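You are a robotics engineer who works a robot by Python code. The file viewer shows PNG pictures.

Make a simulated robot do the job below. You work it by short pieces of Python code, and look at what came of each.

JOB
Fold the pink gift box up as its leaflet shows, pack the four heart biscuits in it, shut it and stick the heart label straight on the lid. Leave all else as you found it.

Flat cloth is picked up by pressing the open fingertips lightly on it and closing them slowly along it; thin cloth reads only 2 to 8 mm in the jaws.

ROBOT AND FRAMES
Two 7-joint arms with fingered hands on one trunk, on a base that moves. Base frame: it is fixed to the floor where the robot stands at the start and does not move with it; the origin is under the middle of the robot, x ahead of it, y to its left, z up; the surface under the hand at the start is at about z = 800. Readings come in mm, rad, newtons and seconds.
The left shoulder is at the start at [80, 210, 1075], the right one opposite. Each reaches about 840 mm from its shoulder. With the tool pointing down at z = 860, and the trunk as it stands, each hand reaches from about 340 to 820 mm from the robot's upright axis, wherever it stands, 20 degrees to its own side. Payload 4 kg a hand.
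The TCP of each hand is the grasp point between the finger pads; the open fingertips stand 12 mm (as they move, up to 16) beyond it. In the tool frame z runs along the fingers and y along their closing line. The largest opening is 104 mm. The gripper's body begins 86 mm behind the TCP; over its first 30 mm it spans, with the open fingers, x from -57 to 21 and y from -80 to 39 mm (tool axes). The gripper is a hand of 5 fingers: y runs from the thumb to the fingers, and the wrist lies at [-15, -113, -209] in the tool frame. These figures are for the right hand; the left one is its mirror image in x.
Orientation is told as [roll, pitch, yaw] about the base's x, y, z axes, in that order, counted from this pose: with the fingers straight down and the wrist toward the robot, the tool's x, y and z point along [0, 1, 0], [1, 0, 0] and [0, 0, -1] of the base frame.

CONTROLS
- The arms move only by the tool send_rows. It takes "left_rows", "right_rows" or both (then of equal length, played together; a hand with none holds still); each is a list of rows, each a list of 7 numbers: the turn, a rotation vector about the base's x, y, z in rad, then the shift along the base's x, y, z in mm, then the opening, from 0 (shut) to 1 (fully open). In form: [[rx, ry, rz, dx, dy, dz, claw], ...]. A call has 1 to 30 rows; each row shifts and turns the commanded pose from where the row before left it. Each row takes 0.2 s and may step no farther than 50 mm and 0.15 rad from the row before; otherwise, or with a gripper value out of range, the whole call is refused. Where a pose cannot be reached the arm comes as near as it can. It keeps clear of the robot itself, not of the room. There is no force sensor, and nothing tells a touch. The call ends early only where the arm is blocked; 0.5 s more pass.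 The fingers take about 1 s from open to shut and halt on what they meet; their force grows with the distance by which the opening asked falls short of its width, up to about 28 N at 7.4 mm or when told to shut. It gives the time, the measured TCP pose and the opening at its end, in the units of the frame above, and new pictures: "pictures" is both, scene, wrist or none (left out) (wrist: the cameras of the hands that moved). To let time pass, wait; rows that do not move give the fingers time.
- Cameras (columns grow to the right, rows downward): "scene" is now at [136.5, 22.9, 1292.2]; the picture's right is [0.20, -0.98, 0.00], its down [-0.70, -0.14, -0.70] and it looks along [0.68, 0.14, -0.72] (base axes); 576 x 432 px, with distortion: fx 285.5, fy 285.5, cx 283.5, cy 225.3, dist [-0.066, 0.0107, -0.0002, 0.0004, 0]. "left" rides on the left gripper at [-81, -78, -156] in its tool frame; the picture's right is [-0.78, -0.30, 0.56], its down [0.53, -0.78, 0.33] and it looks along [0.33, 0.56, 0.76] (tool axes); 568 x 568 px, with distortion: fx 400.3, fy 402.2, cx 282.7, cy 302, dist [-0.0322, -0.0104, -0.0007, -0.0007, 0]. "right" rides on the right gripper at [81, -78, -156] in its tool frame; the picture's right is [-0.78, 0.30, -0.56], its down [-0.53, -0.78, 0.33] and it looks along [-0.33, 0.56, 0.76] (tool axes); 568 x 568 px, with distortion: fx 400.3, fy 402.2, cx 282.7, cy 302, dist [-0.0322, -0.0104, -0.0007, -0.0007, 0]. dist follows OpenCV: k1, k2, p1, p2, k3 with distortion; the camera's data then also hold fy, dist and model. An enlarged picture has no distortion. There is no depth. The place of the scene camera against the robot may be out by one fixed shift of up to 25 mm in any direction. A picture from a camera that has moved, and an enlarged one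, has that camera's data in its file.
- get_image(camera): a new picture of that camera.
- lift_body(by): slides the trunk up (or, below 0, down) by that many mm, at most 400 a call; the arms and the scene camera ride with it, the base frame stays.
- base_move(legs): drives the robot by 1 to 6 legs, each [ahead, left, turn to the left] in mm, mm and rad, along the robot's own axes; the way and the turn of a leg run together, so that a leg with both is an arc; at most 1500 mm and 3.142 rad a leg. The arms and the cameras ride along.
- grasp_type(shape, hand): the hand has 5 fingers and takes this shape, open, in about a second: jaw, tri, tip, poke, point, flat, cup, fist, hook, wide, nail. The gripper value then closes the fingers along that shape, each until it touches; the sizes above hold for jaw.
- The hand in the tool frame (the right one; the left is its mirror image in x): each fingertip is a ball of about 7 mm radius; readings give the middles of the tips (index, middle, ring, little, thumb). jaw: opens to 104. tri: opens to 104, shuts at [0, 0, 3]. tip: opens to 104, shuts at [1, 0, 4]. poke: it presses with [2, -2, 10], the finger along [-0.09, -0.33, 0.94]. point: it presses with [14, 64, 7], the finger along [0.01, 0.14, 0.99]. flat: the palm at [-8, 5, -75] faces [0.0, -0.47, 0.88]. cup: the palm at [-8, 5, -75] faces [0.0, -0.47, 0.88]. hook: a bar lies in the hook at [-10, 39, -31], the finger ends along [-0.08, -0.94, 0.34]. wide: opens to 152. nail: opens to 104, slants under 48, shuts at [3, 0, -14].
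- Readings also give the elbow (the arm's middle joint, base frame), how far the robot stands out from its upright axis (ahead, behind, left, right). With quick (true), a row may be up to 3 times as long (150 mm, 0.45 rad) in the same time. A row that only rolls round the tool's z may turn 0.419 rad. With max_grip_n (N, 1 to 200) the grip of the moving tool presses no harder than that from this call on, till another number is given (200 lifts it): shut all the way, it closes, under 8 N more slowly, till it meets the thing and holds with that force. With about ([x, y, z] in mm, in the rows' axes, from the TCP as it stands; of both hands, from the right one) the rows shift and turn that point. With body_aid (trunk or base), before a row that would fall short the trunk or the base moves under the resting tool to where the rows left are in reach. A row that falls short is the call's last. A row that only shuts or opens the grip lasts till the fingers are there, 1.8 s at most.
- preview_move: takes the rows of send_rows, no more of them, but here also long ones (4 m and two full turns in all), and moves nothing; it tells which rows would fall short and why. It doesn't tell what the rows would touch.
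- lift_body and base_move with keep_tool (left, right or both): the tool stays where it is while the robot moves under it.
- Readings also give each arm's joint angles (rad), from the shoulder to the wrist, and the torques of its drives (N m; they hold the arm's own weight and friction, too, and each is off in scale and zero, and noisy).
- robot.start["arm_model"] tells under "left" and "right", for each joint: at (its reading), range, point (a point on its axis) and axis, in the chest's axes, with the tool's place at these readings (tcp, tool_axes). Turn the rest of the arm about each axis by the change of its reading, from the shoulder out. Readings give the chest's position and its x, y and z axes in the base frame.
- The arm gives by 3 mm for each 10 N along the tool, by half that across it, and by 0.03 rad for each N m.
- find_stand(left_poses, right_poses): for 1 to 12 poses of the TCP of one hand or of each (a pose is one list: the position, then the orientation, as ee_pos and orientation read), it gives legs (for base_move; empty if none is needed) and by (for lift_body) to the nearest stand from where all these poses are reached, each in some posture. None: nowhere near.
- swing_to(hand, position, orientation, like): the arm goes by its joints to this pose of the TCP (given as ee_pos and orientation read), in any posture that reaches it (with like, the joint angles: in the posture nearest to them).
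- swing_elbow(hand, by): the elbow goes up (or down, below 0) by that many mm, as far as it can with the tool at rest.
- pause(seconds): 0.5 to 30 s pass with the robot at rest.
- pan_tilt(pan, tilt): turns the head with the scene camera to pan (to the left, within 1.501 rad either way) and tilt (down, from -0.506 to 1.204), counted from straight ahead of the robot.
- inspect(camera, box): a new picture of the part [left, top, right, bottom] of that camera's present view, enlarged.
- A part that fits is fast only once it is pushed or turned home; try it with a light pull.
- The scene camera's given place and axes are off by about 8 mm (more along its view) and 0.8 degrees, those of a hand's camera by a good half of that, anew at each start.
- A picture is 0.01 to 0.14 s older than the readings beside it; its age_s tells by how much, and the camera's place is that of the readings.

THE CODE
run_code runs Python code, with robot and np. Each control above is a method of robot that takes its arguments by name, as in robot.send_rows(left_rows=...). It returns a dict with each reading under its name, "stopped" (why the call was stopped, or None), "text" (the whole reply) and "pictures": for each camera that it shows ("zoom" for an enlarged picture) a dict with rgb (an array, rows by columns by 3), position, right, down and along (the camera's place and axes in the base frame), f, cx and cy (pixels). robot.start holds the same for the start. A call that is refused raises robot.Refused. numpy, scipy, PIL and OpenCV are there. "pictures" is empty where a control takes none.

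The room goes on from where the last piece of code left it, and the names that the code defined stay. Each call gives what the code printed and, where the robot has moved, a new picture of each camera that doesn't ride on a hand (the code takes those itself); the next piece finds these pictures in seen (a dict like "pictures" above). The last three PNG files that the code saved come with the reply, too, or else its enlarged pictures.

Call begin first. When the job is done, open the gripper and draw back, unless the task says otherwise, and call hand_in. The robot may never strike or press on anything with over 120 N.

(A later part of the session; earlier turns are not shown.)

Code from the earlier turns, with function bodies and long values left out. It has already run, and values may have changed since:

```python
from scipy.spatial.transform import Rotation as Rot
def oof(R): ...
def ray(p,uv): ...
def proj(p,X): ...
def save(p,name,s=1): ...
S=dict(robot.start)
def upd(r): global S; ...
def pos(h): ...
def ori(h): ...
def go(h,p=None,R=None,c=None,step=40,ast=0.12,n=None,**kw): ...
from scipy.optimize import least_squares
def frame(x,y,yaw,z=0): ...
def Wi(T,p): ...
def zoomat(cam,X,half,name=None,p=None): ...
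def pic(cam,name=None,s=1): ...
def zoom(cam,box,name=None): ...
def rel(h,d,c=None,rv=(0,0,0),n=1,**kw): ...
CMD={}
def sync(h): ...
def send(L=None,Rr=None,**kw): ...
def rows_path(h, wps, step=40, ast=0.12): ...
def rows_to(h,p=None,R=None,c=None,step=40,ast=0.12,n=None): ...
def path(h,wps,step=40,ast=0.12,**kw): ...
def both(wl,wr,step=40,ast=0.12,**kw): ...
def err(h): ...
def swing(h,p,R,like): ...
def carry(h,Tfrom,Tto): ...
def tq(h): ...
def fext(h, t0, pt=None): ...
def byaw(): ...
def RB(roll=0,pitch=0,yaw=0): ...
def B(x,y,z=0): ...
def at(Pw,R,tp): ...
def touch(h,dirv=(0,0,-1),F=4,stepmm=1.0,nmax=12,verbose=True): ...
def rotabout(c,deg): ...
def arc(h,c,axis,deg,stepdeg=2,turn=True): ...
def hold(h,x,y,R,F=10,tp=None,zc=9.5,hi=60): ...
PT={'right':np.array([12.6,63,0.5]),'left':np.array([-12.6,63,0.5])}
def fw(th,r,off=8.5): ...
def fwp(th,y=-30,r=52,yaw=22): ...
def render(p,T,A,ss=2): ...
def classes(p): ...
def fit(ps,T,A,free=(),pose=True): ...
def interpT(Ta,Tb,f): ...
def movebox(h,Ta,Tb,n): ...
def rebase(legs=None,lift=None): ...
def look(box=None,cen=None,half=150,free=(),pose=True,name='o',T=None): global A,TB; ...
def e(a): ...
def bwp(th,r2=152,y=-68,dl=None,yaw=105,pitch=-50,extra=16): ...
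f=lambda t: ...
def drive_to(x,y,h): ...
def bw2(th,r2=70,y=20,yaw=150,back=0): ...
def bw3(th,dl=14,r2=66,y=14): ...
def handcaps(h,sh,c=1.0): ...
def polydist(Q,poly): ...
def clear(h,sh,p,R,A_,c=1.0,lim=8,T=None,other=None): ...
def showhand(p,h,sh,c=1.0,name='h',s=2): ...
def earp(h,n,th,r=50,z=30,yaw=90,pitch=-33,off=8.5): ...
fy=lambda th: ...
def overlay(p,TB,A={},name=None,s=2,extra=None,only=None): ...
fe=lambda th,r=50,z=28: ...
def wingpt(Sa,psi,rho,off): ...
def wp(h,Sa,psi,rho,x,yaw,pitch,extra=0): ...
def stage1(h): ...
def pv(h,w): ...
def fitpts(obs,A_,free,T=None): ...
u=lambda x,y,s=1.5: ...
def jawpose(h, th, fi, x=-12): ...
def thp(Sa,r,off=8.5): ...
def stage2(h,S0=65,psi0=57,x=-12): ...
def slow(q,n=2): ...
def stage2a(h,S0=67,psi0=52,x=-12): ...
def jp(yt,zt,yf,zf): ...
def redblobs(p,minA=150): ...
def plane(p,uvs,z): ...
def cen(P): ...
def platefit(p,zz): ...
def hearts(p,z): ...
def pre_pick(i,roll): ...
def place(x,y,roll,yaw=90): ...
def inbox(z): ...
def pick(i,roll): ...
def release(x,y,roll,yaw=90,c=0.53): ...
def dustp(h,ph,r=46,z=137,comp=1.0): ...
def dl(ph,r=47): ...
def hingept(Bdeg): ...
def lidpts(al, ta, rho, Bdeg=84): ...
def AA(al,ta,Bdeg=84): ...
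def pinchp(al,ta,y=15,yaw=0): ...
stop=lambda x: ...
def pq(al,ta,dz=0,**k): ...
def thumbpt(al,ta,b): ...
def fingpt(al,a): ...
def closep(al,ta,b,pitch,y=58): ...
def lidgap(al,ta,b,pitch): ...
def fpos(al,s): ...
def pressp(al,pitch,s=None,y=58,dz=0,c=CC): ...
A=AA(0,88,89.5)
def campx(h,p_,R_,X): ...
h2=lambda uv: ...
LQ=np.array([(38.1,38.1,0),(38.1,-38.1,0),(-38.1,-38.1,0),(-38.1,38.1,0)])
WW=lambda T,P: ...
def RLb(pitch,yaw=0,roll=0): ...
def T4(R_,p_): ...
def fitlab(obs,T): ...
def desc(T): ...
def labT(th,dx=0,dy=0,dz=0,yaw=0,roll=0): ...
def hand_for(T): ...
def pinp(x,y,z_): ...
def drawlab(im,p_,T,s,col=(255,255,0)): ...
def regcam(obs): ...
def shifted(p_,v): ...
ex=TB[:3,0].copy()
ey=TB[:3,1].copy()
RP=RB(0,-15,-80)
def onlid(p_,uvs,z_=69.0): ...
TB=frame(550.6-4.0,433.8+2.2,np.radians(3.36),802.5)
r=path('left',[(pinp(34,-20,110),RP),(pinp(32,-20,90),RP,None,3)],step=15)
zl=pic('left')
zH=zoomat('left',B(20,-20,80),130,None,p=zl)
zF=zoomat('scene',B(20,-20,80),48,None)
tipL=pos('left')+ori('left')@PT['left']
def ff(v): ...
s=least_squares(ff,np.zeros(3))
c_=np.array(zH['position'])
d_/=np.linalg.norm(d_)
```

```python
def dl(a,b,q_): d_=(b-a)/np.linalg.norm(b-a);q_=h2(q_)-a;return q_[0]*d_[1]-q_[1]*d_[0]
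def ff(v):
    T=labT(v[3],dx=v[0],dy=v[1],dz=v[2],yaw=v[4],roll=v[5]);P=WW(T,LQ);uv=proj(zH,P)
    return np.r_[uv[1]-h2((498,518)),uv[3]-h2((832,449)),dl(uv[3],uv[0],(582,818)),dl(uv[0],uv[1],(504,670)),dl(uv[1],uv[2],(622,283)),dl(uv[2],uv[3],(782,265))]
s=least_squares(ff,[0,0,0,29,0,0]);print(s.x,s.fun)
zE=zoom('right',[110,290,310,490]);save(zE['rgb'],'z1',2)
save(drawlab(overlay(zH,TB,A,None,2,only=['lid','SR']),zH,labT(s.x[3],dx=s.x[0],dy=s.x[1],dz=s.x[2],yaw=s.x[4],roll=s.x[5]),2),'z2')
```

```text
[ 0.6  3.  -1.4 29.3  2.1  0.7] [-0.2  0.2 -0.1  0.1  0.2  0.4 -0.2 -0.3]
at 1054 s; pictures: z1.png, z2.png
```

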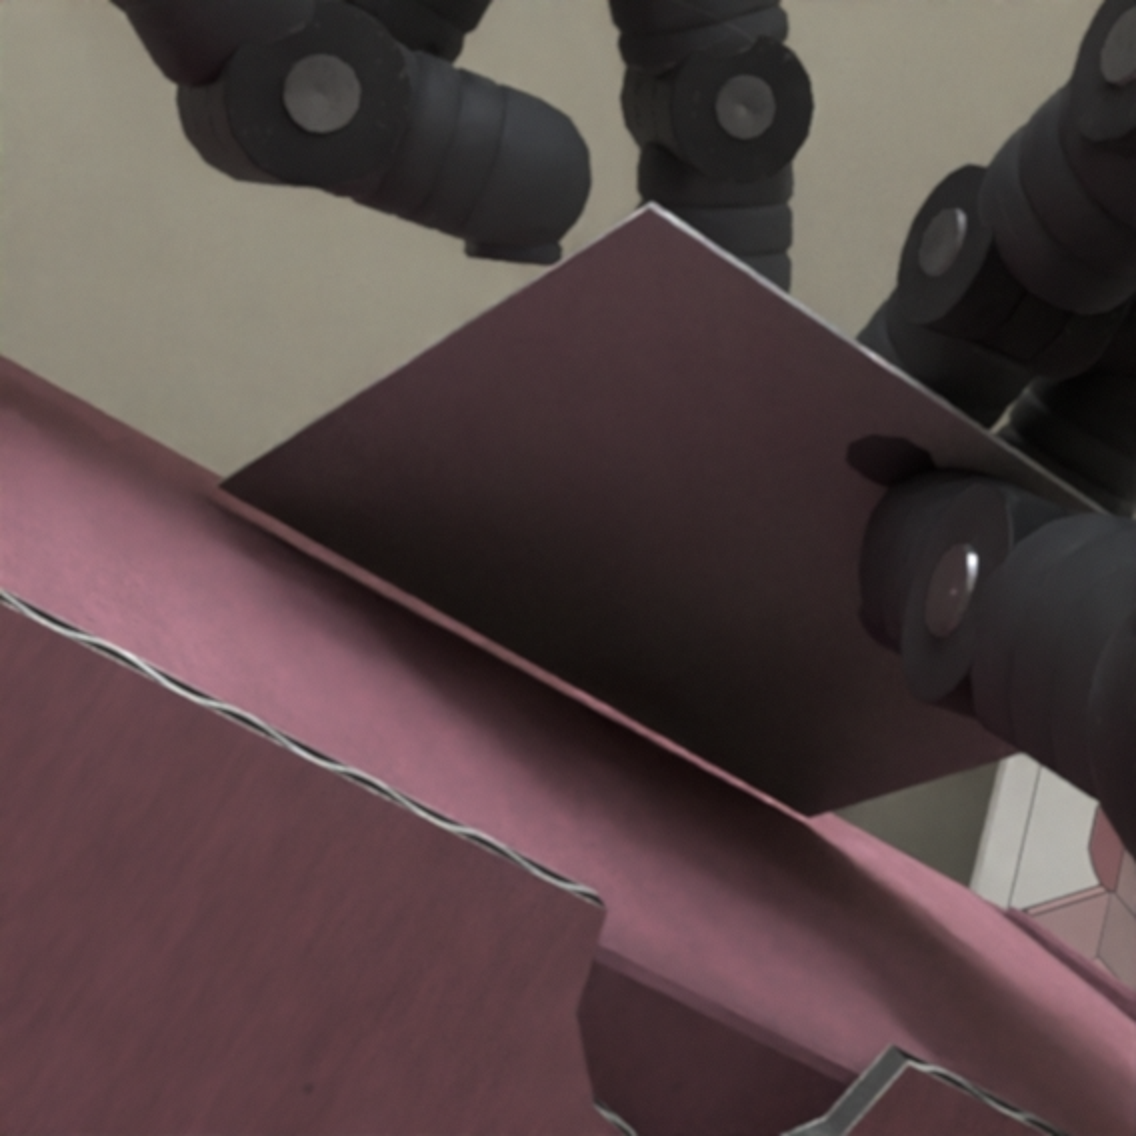

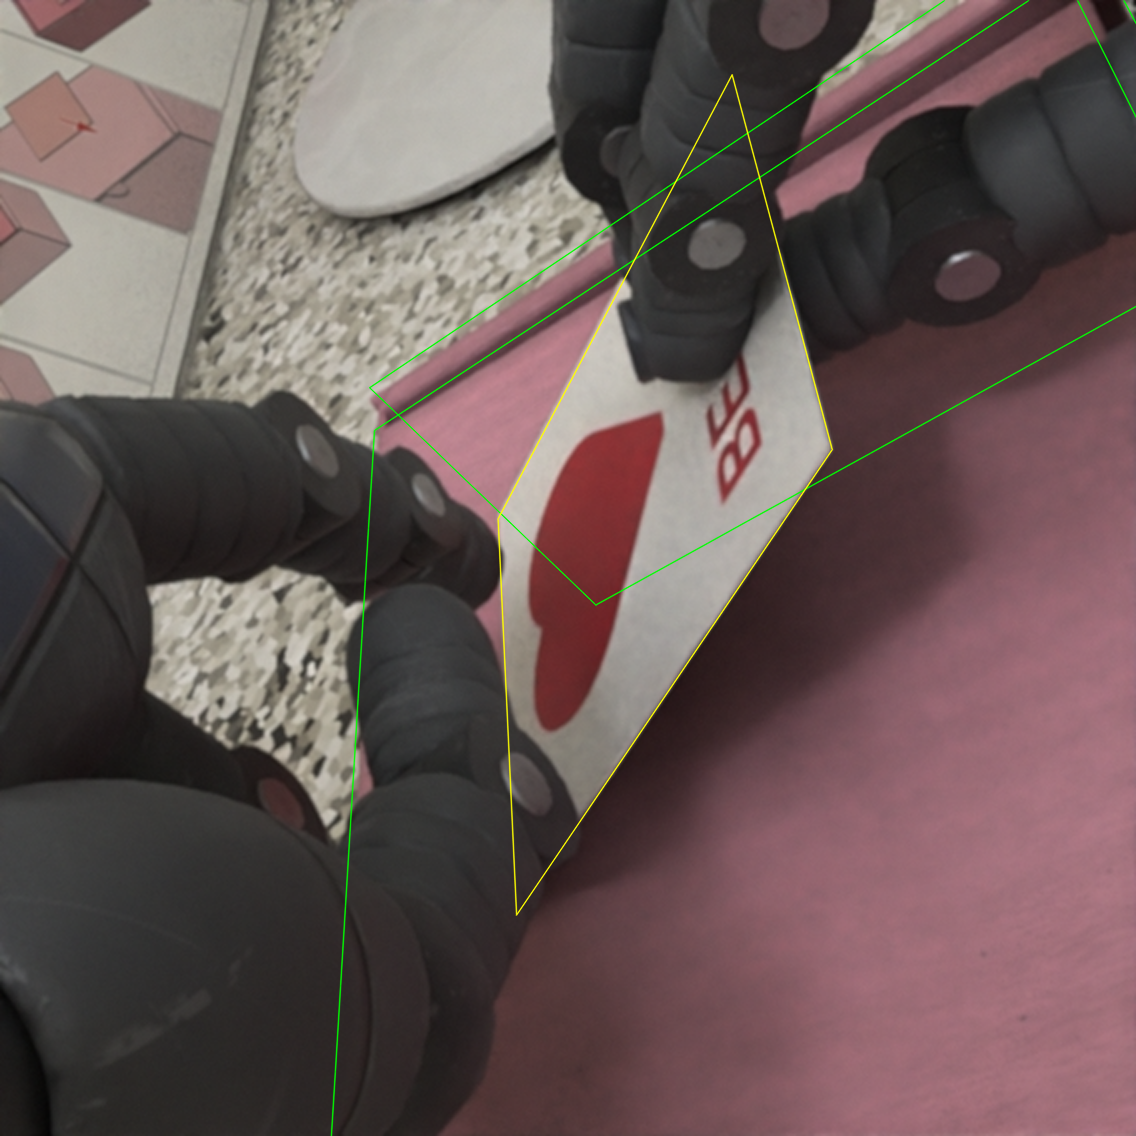

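```python
oR=[(zE,3,h2((652,202)),.35),(zE,0,h2((218,485)),.35),(zE,1,h2((810,818)),.35)]
T_R=fitlab(oR,labT(29));print(desc(np.linalg.inv(TB)@T_R),WW(np.linalg.inv(TB)@T_R,LQ)[:2])
HL=np.linalg.inv(T4(CMD['right'][1],CMD['right'][0]))@T_R
p1_,R1_=hand_for(labT(28.5,dz=1.5,dx=0,dy=0));print(p1_-CMD['right'][0]);r=go('right',p1_,R1_,n=2)
p1_,R1_=hand_for(labT(28.5,dz=-1.5,dx=0,dy=0));r=go('right',p1_,R1_,n=2)
r=go('left',pinp(32,-20,85),RP,n=2);upd(robot.pause(seconds=0.5));print(err('right'),err('left'))
zE=zoom('right',[110,290,310,490]);save(zE['rgb'],'z1',2)
zl=pic('left');zH=zoomat('left',B(20,-20,80),130,None,p=zl);save(drawlab(overlay(zH,TB,A,None,2,only=['lid']),zH,labT(28.5,dz=-2),2),'z2')
```

```text
res [ 0.  0.  0. -0. -0. -0.]
(array([  3.9, -19.5,  89.1]), array([ 0.9, 29.8,  2.2])) [[ 35.7  19.9  70.6]
 [ 38.1 -56.3  69.7]]
[0.9 0.5 0. ]
(array([-0. ,  0.3,  1.2]), array([-0.2,  0. , -0.3])) (array([-0.4, -0.7, -0.5]), array([-0.2, -0.1,  0.1]))
at 1057 s; pictures: scene, z1.png, z2.png
```

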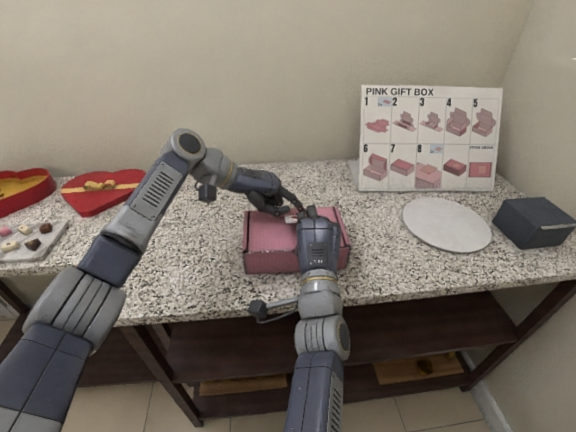

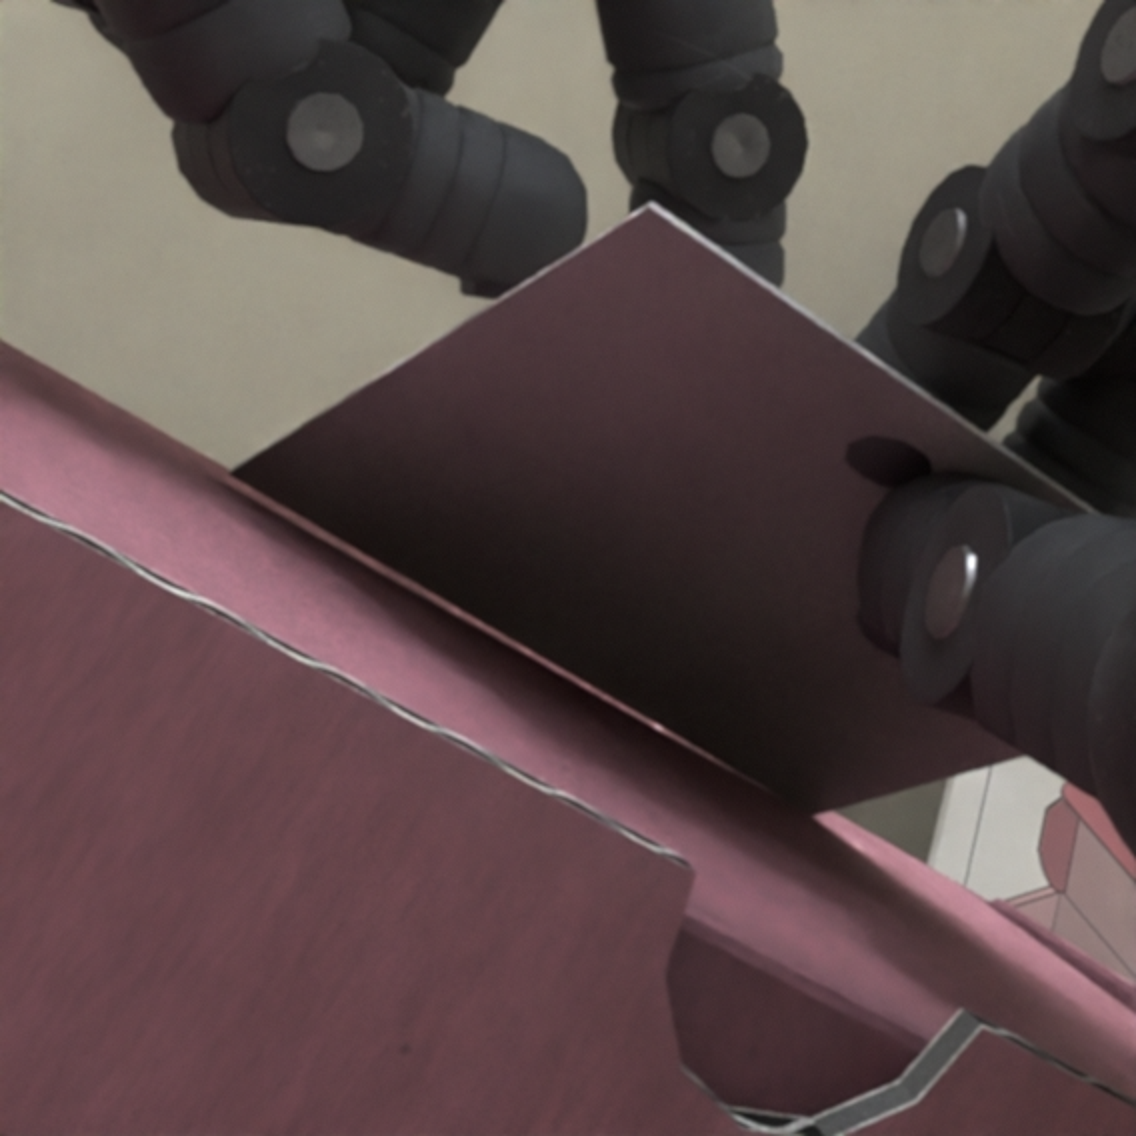

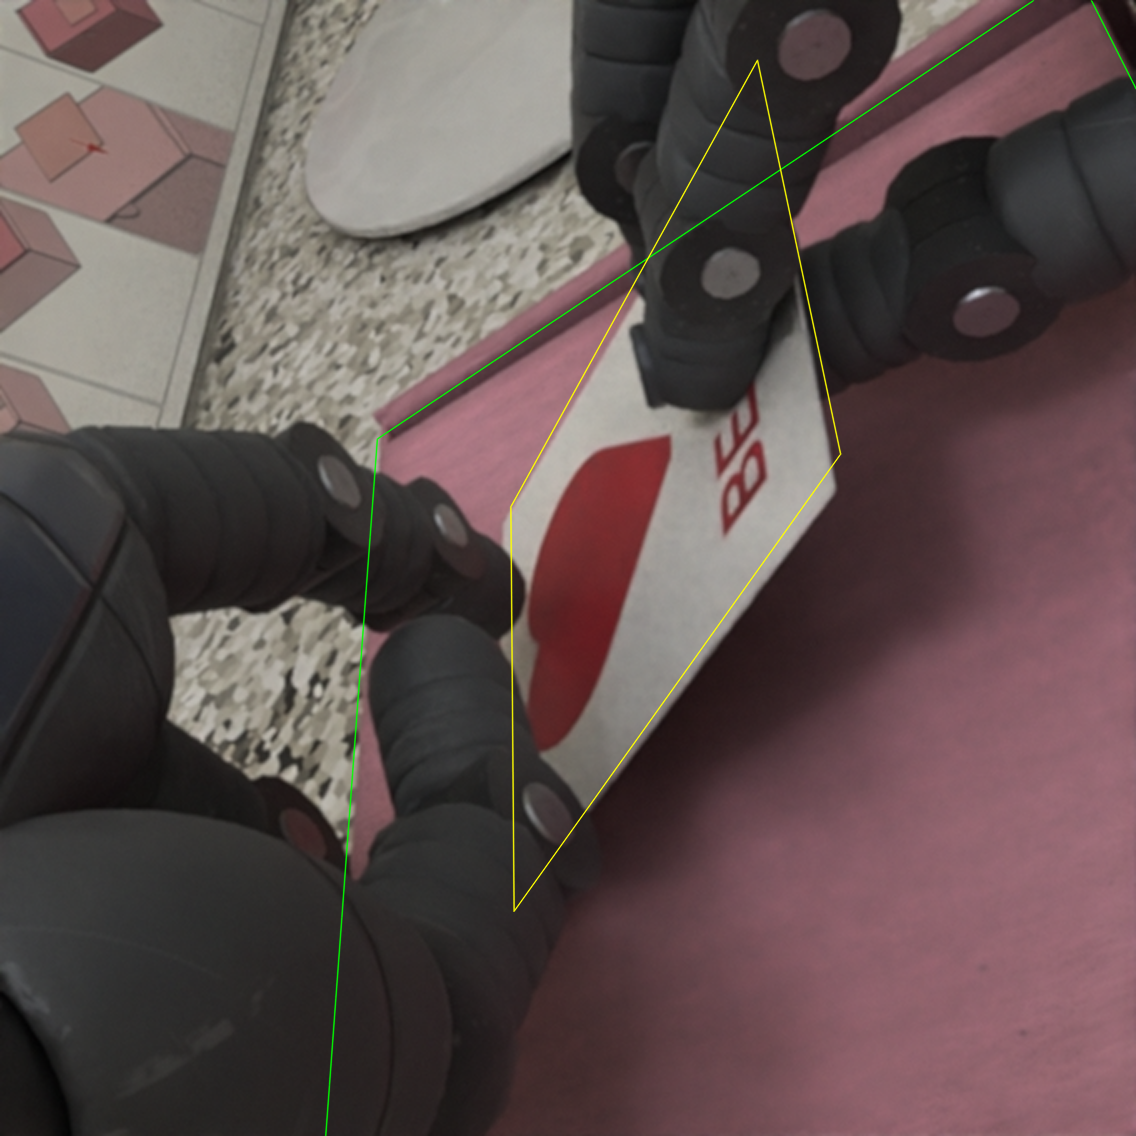

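```python
oR=[(zE,3,h2((652,202)),.35),(zE,0,h2((229,472)),.35),(zE,1,h2((815,816)),.35)]
T_R=fitlab(oR,labT(29));print(desc(np.linalg.inv(TB)@T_R),WW(np.linalg.inv(TB)@T_R,LQ)[:2])
def ff(v):
    T=labT(v[3],dx=v[0],dy=v[1],dz=v[2],yaw=v[4],roll=v[5]);P=WW(T,LQ);uv=proj(zH,P)
    return np.r_[uv[1]-h2((502,524)),uv[3]-h2((837,490)),dl(uv[3],uv[0],(592,808)),dl(uv[0],uv[1],(502,640)),dl(uv[1],uv[2],(637,295)),dl(uv[2],uv[3],(797,290))]
s=least_squares(ff,[0,0,0,29,0,0]);print(s.x,s.fun)
print(Wi(TB,pos('left')+ori('left')@PT['left']))
```

```text
res [-0.  0.  0.  0.  0.  0.]
(array([  5. , -19.7,  87. ]), array([ 1. , 27.2, -0.3])) [[ 39.4  18.3  70.2]
 [ 38.5 -57.9  69. ]]
[ 3.3 -0.1 -3.9 27.  -0.1  0.1] [-0.1 -0.2 -0.1 -0.1 -0.3 -0.2  0.3  0.1]
[ 31.5 -20.6  84.7]
at 1057 s; pictures: none, as the robot has not moved
```

```python
print(clear('right','tri',CMD['right'][0],CMD['right'][1],A,0.0,12))
r=go('left',pinp(33,-20,84),RP,n=1)
t0L=tq('left')
print(touch('left',F=2.5,stepmm=1.0,nmax=7))
print(Wi(TB,pos('left')+ori('left')@PT['left']),S['left_fingertips'][0])
zE=zoom('right',[110,290,310,490]);save(zE['rgb'],'z1',2)
zl=pic('left');zH=zoomat('left',B(20,-20,80),130,None,p=zl);save(zH['rgb'],'z2',2)
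```

```text
F/thumb:4 lid/thumb:5 T/thumb:5
0 [579.7 480.1 869.6] [-2.4 -1.6  1.8] [-0.3  0.1  0.7]
1 [579.7 480.1 868.6] [-1.3 -0.3  0.6] [-0.   0.2  0.7]
2 [579.7 480.1 867.6] [-2.2 -1.   1. ] [0.  0.  0.2]
3 [579.7 480.1 866.6] [-1.8 -0.6  1.5] [-0.1  0.2  0.8]
4 [579.7 480.1 865.6] [-1.8 -0.1 -0.2] [0.2 0.3 1.1]
5 [579.7 480.1 864.6] [-2.2  0.8  0.2] [ 0.4 -0.1  1.9]
6 [579.7 480.1 863.6] [-1.7  0.8  0.9] [0.3 0.8 2.8]
True
[ 31.4 -19.   78.2] [-13.7, 62.6, 0.4]
at 1061 s; pictures: scene, z1.png, z2.png
```

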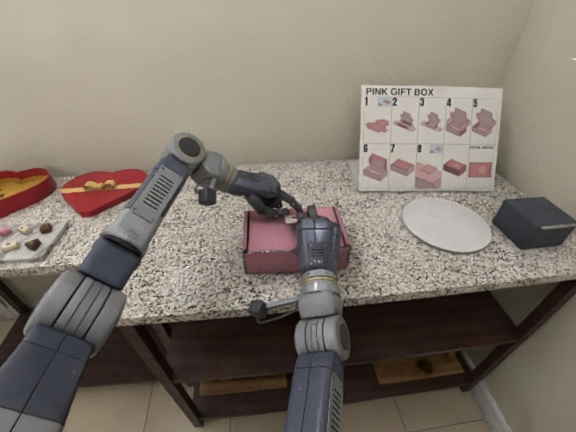

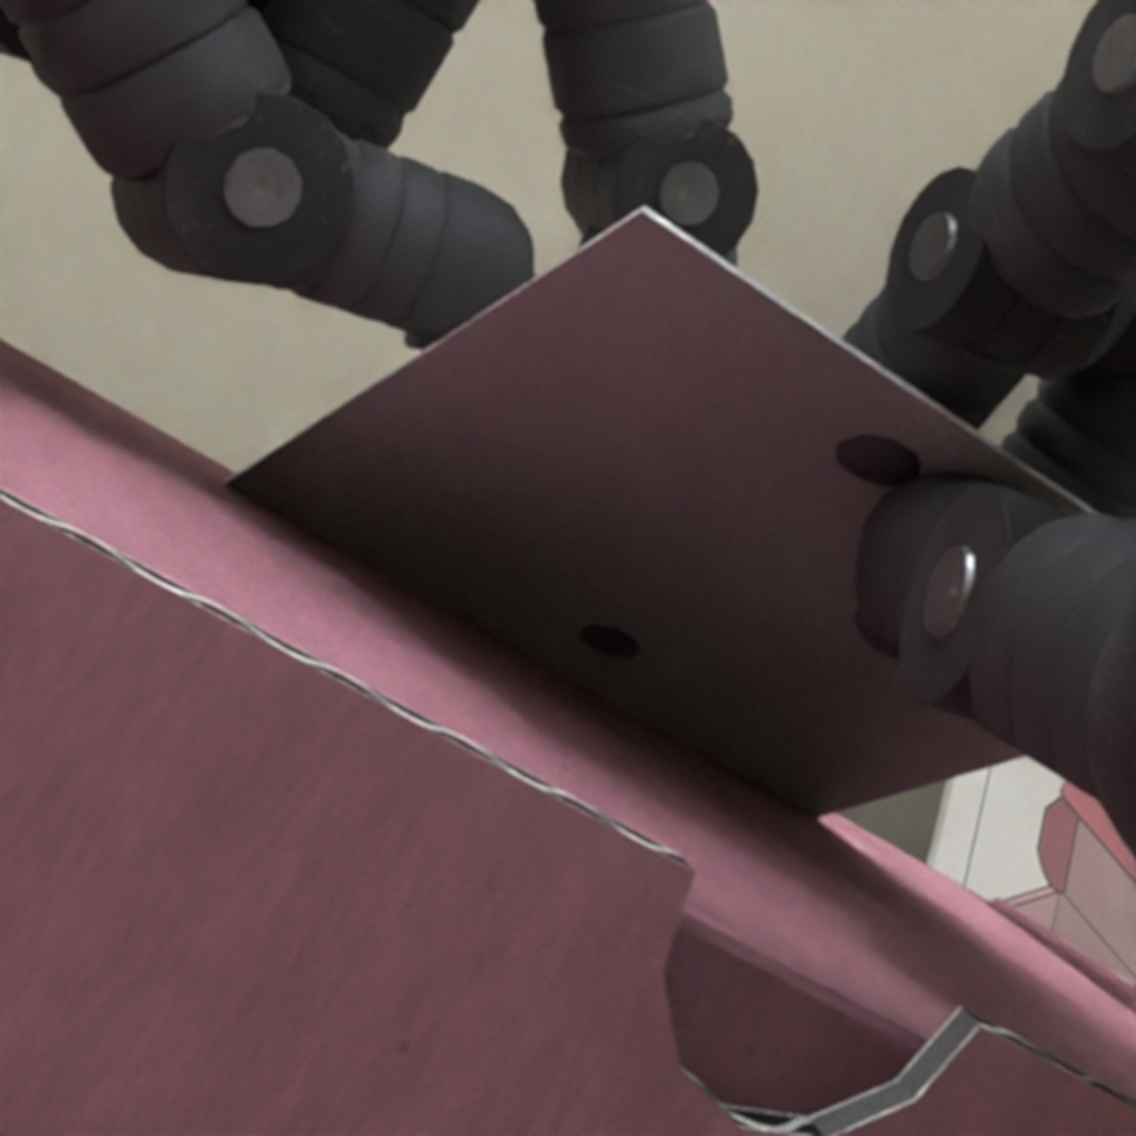

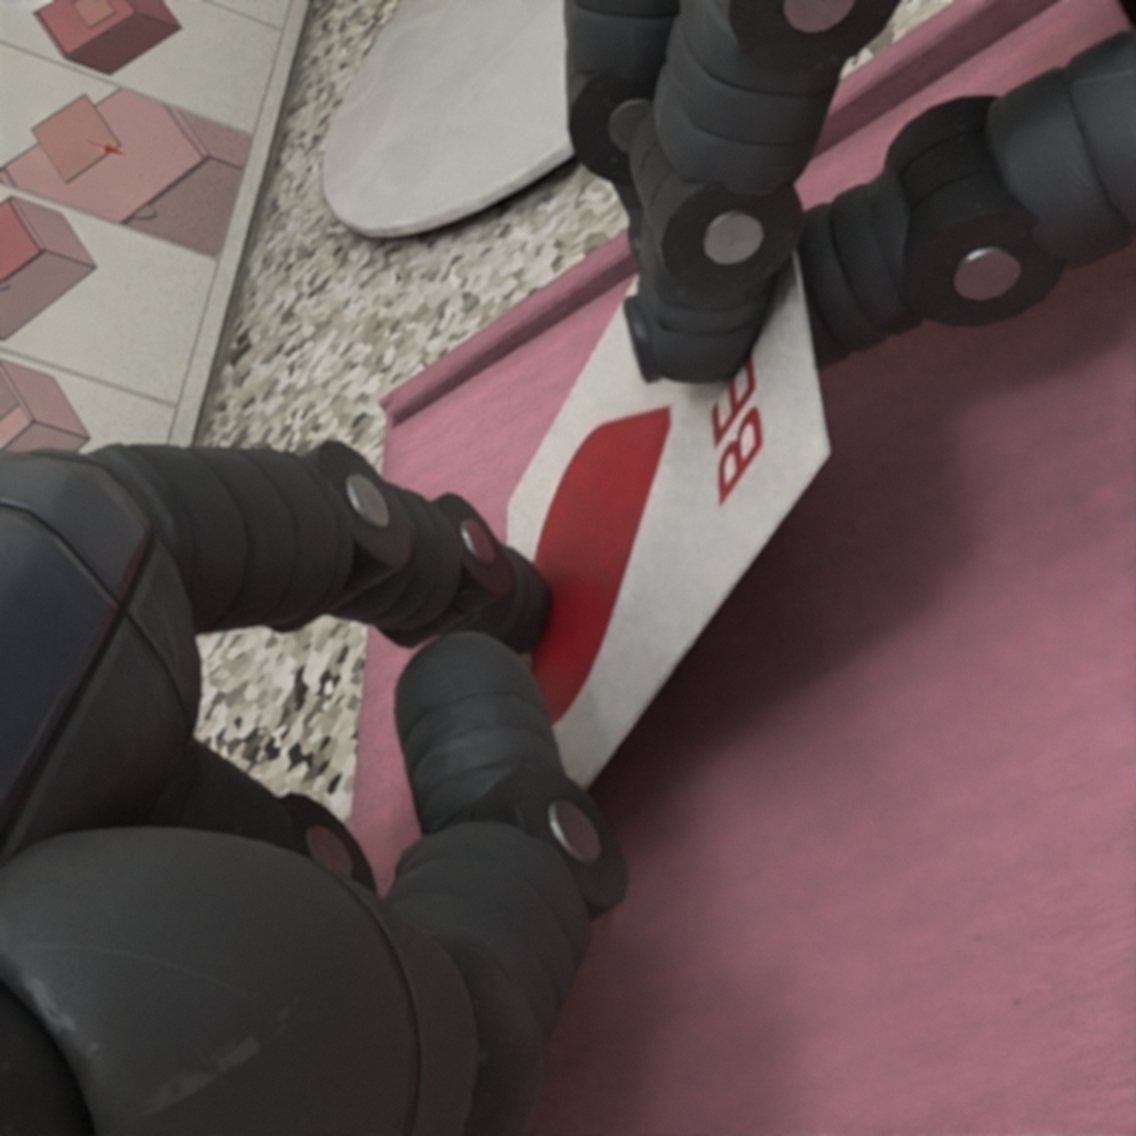

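```python
Rh_=CMD['right'][1];ph_=CMD['right'][0].copy()
r=path('right',[(ph_+Rh_[:,1]*2.5,None,0.04,2),(ph_+Rh_[:,1]*5.5,None,0.09,3)]);upd(robot.pause(seconds=0.7))
print(S['right_fingertips'],S['right_finger_gap'],err('right'),fext('left',t0L))
zE=zoom('right',[110,290,310,490]);save(zE['rgb'],'z1',2)
zl=pic('left');zH=zoomat('left',B(20,-20,80),130,None,p=zl);save(zH['rgb'],'z2',2)
```

```text
[[8.4, 12.1, 3.5], [-8.4, 11.3, 3.7], [-24.8, -4.6, -65.1], [-37.0, -6.6, -69.9], [-0.4, -10.1, 3.0]] 7.0 (array([-1. , -0.1,  0.2]), array([-0.2, -0. , -0.2])) [ 1.  -0.4  3.5]
at 1064 s; pictures: scene, z1.png, z2.png
```

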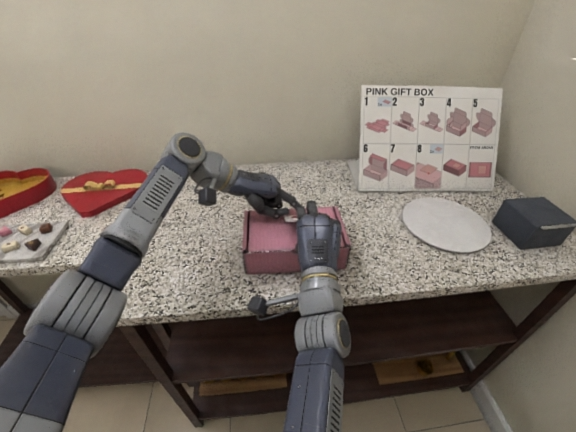

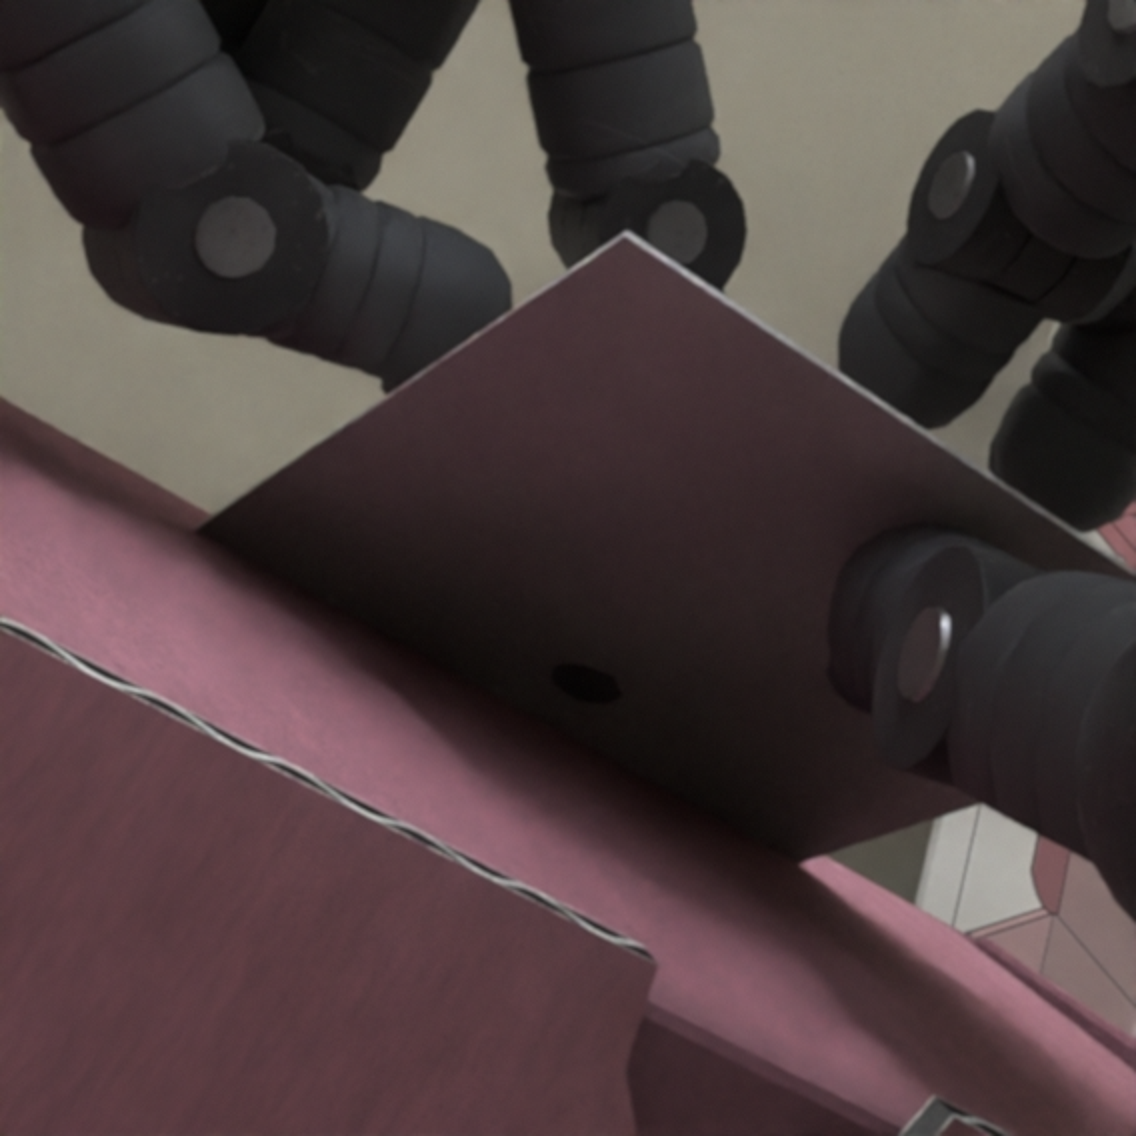

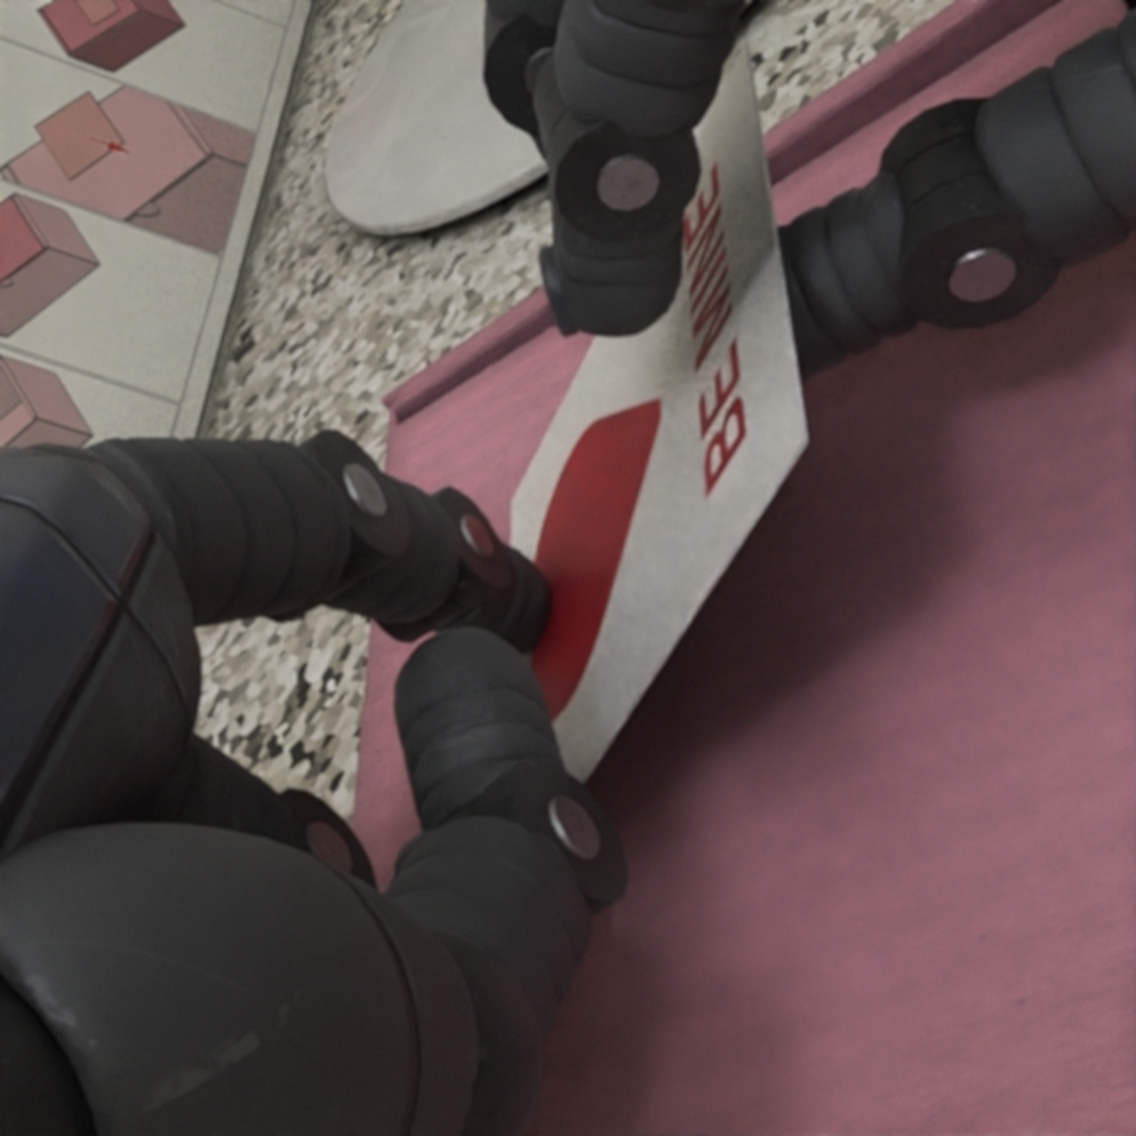

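```python
oR=[(zE,3,h2((626,230)),.35),(zE,0,h2((192,531)),.35),(zE,1,h2((798,861)),.35)]
T_R=fitlab(oR,labT(29));print(desc(np.linalg.inv(TB)@T_R),WW(np.linalg.inv(TB)@T_R,LQ))
def ff(v):
    T=labT(v[3],dx=v[0],dy=v[1],dz=v[2],yaw=v[4],roll=v[5]);P=WW(T,LQ);uv=proj(zH,P)
    return np.r_[uv[1]-h2((511,499)),uv[3]-h2((810,441)),dl(uv[3],uv[0],(585,781)),dl(uv[1],uv[2],(592,338)),dl(uv[2],uv[3],(748,40)),v[5]*3]
s=least_squares(ff,[0,0,0,29,0,0]);print(s.x,s.fun)
print(Wi(TB,pos('right')+ori('right')@np.array(S['right_fingertips'][4])))
```

```text
res [ 0. -0. -0.  0. -0. -0.]
(array([  4.6, -19.6,  87.5]), array([-0.3, 30. , -0.7])) [[ 38.   18.1  68.3]
 [ 37.3 -58.1  68.6]
 [-28.7 -57.3 106.7]
 [-28.   18.9 106.4]]
[-0.9  2.4  0.9 29.6 -0.9 -0.2] [-0.4  0.1 -0.2 -0.2 -0.   0.5 -0.2 -0.7]
[-20.5 -22.   93.7]
at 1064 s; pictures: none, as the robot has not moved
```

```python
R_now=CMD['right'][1].copy();pL0=CMD['left'][0].copy()
def thw(x,z_,dp,c,y=-22.0):
    R_=Rot.from_rotvec(ey*np.radians(dp)).as_matrix()@R_now
    return (at(B(x,y,z_),R_,[-0.4,-(6.5+52*c),3.0]),R_,c)
print(thw(-20.5,93.7,0,0.09)[0]-CMD['right'][0],np.degrees(oof(R_now)))
s1_=thw(-26,87,12,0.17);s2_=thw(-32,78.5,24,0.25);s3_=thw(-50,78.5,26,0.25)
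for q in (s1_,s2_,s3_): print(clear('right','tri',q[0],q[1],A,q[2],12,other=('left','point',pL0-[0,0,4],RP)))
print(pv('right',[s1_,s2_,s3_]))
```

```text
[-0.7 -0.1  1.2] [ -3.  -69.9   2.3]
lid/thumb:9 T/thumb:11 OTHER idx-idx:26
F/thumb:11 lid/thumb:1 T/thumb:9 OTHER idx-idx:21
F/thumb:6 lid/thumb:1 T/thumb:4
every row is in reach
True
at 1064 s; pictures: scene
```

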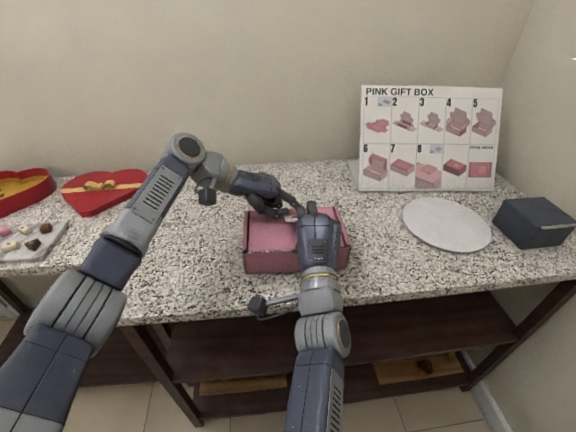

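```python
r=both([(pL0-[0,0,2.2],None,None,5)],[(*s1_,5)]);upd(robot.pause(seconds=0.5));print(r['stopped'],err('right'),fext('left',t0L),Wi(TB,pos('right')+ori('right')@np.array(S['right_fingertips'][4])))
zl=pic('left');zH=zoomat('left',B(10,-20,80),130,None,p=zl);save(zH['rgb'],'z0',1.5)
r=both([(pL0-[0,0,4.0],None,None,5)],[(*s2_,5)]);upd(robot.pause(seconds=0.5));print(r['stopped'],err('right'),fext('left',t0L),Wi(TB,pos('right')+ori('right')@np.array(S['right_fingertips'][4])))
zr=pic('right');zE=zoomat('right',B(0,-20,78),110,None,p=zr);save(zE['rgb'],'z1',2)
zl=pic('left');zH=zoomat('left',B(10,-20,80),130,None,p=zl);save(zH['rgb'],'z2',2)
```

```text
None (array([-2.4,  0. , -0.2]), array([-0.1, -0.1, -0.4])) [-0.6  0.3  4.5] [-28.7 -21.4  85.7]
None (array([-1.2, -0.6,  0.6]), array([-0.2, -0.3, -0.1])) [-0.3 -0.1  3.9] [-34.  -21.7  77.7]
at 1068 s; pictures: scene, z0.png, z1.png, z2.png
```

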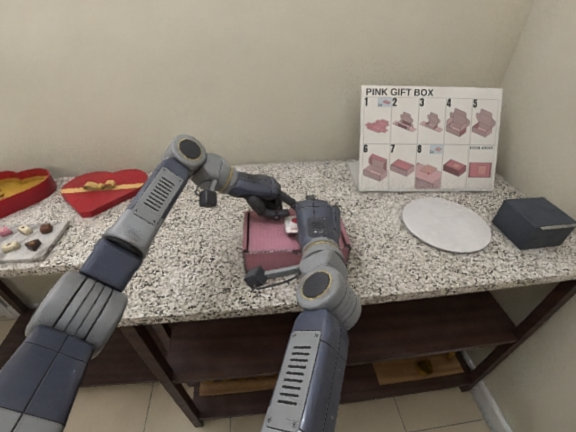

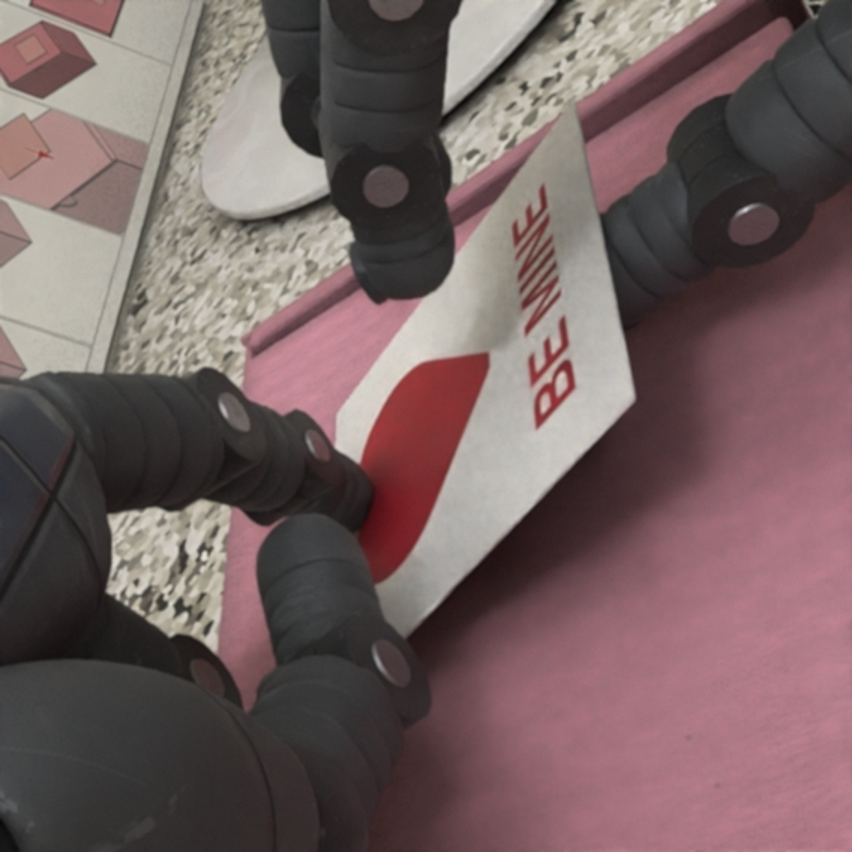

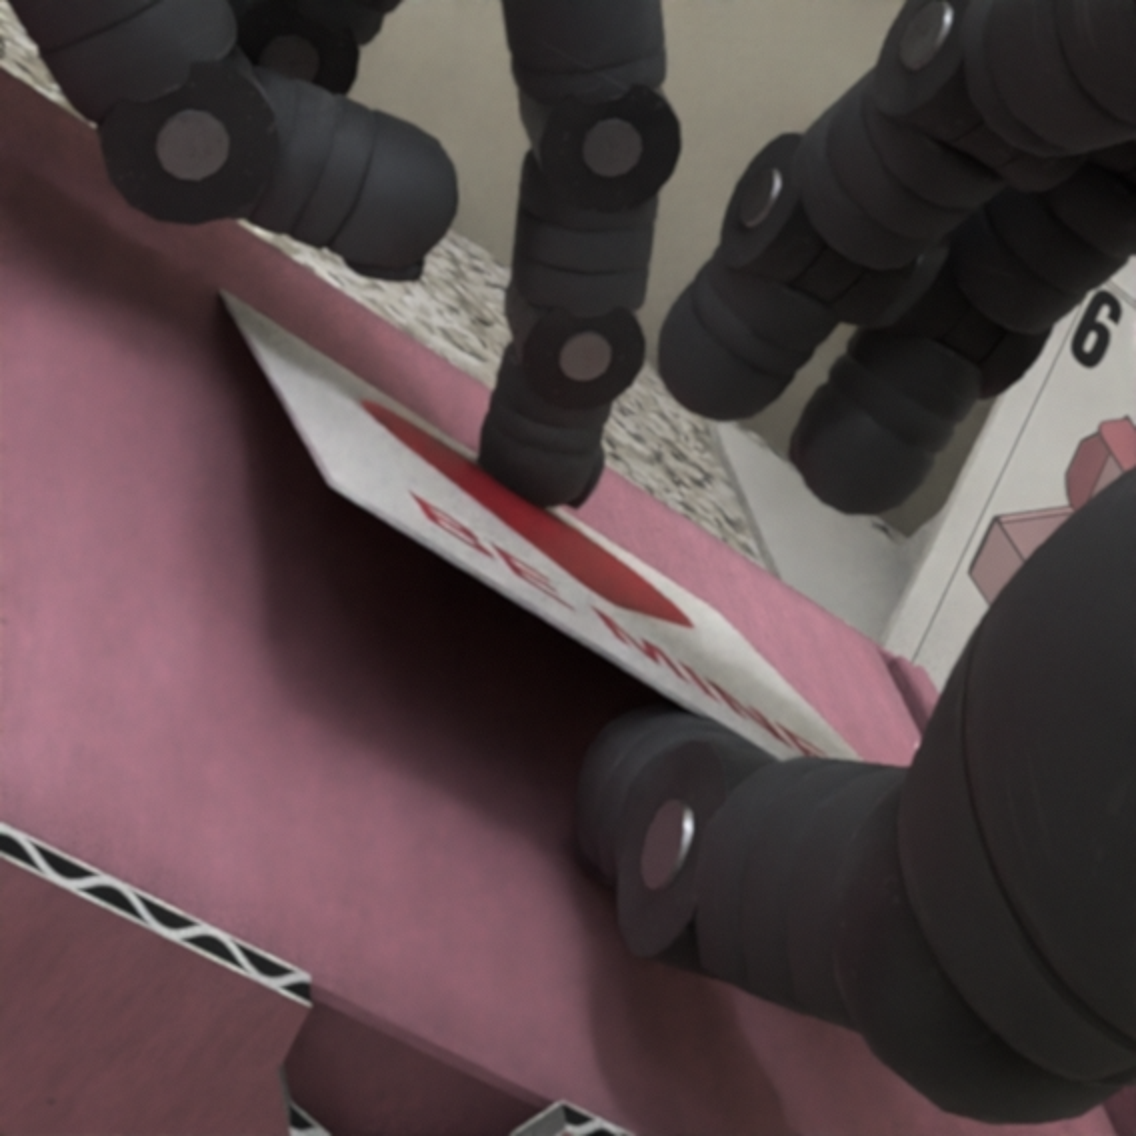

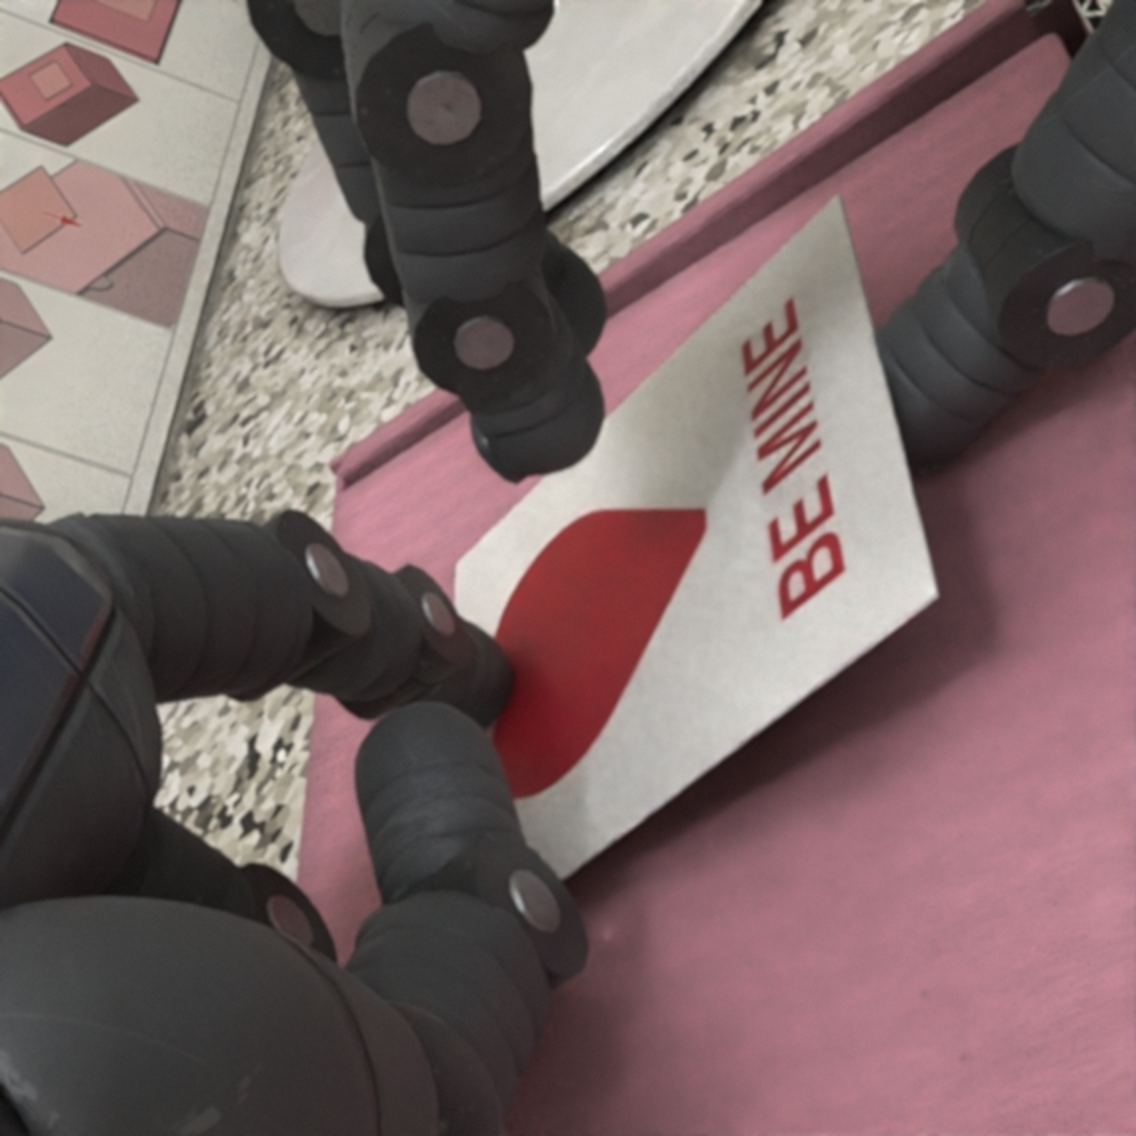

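```python
oR=[(zE,3,h2((330,487)),.35),(zE,0,h2((221,290)),.35),(zE,1,h2((712,603)),.35)]
def ff(v,ret=False):
    T=labT(v[3],dx=v[0],dy=v[1],dz=v[2],yaw=v[4],roll=v[5]);P=WW(T,LQ);uv=proj(zE,P)
    return np.r_[uv[3]-h2((330,487)),uv[0]-h2((221,290)),uv[1]-h2((712,603)),dl(uv[3],uv[2],(778,757)),dl(uv[1],uv[2],(862,759)),v[5]*3]
s=least_squares(ff,[0,0,0,13,0,0]);print('R',s.x,s.fun)
def ff(v):
    T=labT(v[3],dx=v[0],dy=v[1],dz=v[2],yaw=v[4],roll=v[5]);P=WW(T,LQ);uv=proj(zH,P)
    return np.r_[uv[1]-h2((456,563)),uv[3]-h2((939,597)),uv[2]-h2((839,194)),dl(uv[3],uv[0],(562,882)),v[5]*3]
s=least_squares(ff,[0,0,0,13,0,0]);print('L',s.x,s.fun)
print('back edge',onlid(zH,[(336,495),(297,872)],68),'right edge',onlid(zH,[(340,490),(1052,34)],66))
print('R: back edge',onlid(zE,[(245,220),(880,650)],69),'rim',onlid(zE,[(0,822),(312,975),(565,1102)],69))
```

```text
R [ 3.  -1.8 -1.4 11.9 -0.6 -0.3] [ 0.3 -0.4 -0.1 -0.  -0.1 -0.   0.6 -0.1 -0.9]
L [ 0.7  1.4 -3.  12.2 -0.9 -0.1] [ 0.1  0.5  0.1  0.1  0.1 -0.2  0.4 -0.4]
back edge [[ 65.2 -94.9  68. ]
 [ 65.6  -9.5  68. ]] right edge [[ 66.5 -99.5  66. ]
 [-64.4 -91.3  66. ]]
R: back edge [[  69.1   13.    69. ]
 [  64.3 -100.3   69. ]] rim [[-70.3  33.3  69. ]
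 [-70.3   9.5  69. ]
 [-70.5 -12.4  69. ]]
at 1068 s; pictures: none, as the robot has not moved
```

```python
sa=thw(-37,77.5,25,0.25,y=-22.7);sb=thw(-43,77,26,0.25,y=-22.7);sc_=thw(-50,78.5,28,0.25,y=-22.7)
r=both([(pL0-[0,0,4.3],None,None,4),(pL0-[0,0,5],None,None,5),(pL0-[0,0,5.5],None,None,4)],[(*sa,4),(*sb,5),(*sc_,4)]);upd(robot.pause(seconds=0.5));print(r['stopped'],err('right'),fext('left',t0L),Wi(TB,pos('right')+ori('right')@np.array(S['right_fingertips'][4])))
zr=pic('right');zE=zoomat('right',B(0,-20,72),120,None,p=zr);save(zE['rgb'],'z1',2)
zl=pic('left');zH=zoomat('left',B(10,-20,72),140,None,p=zl);save(zH['rgb'],'z2',2)
```

```text
None (array([-2.2,  0.6, -0.2]), array([ 0. ,  0.1, -0.2])) [0.1 0.3 2.9] [-53.1 -21.1  76.9]
at 1071 s; pictures: scene, z1.png, z2.png
```

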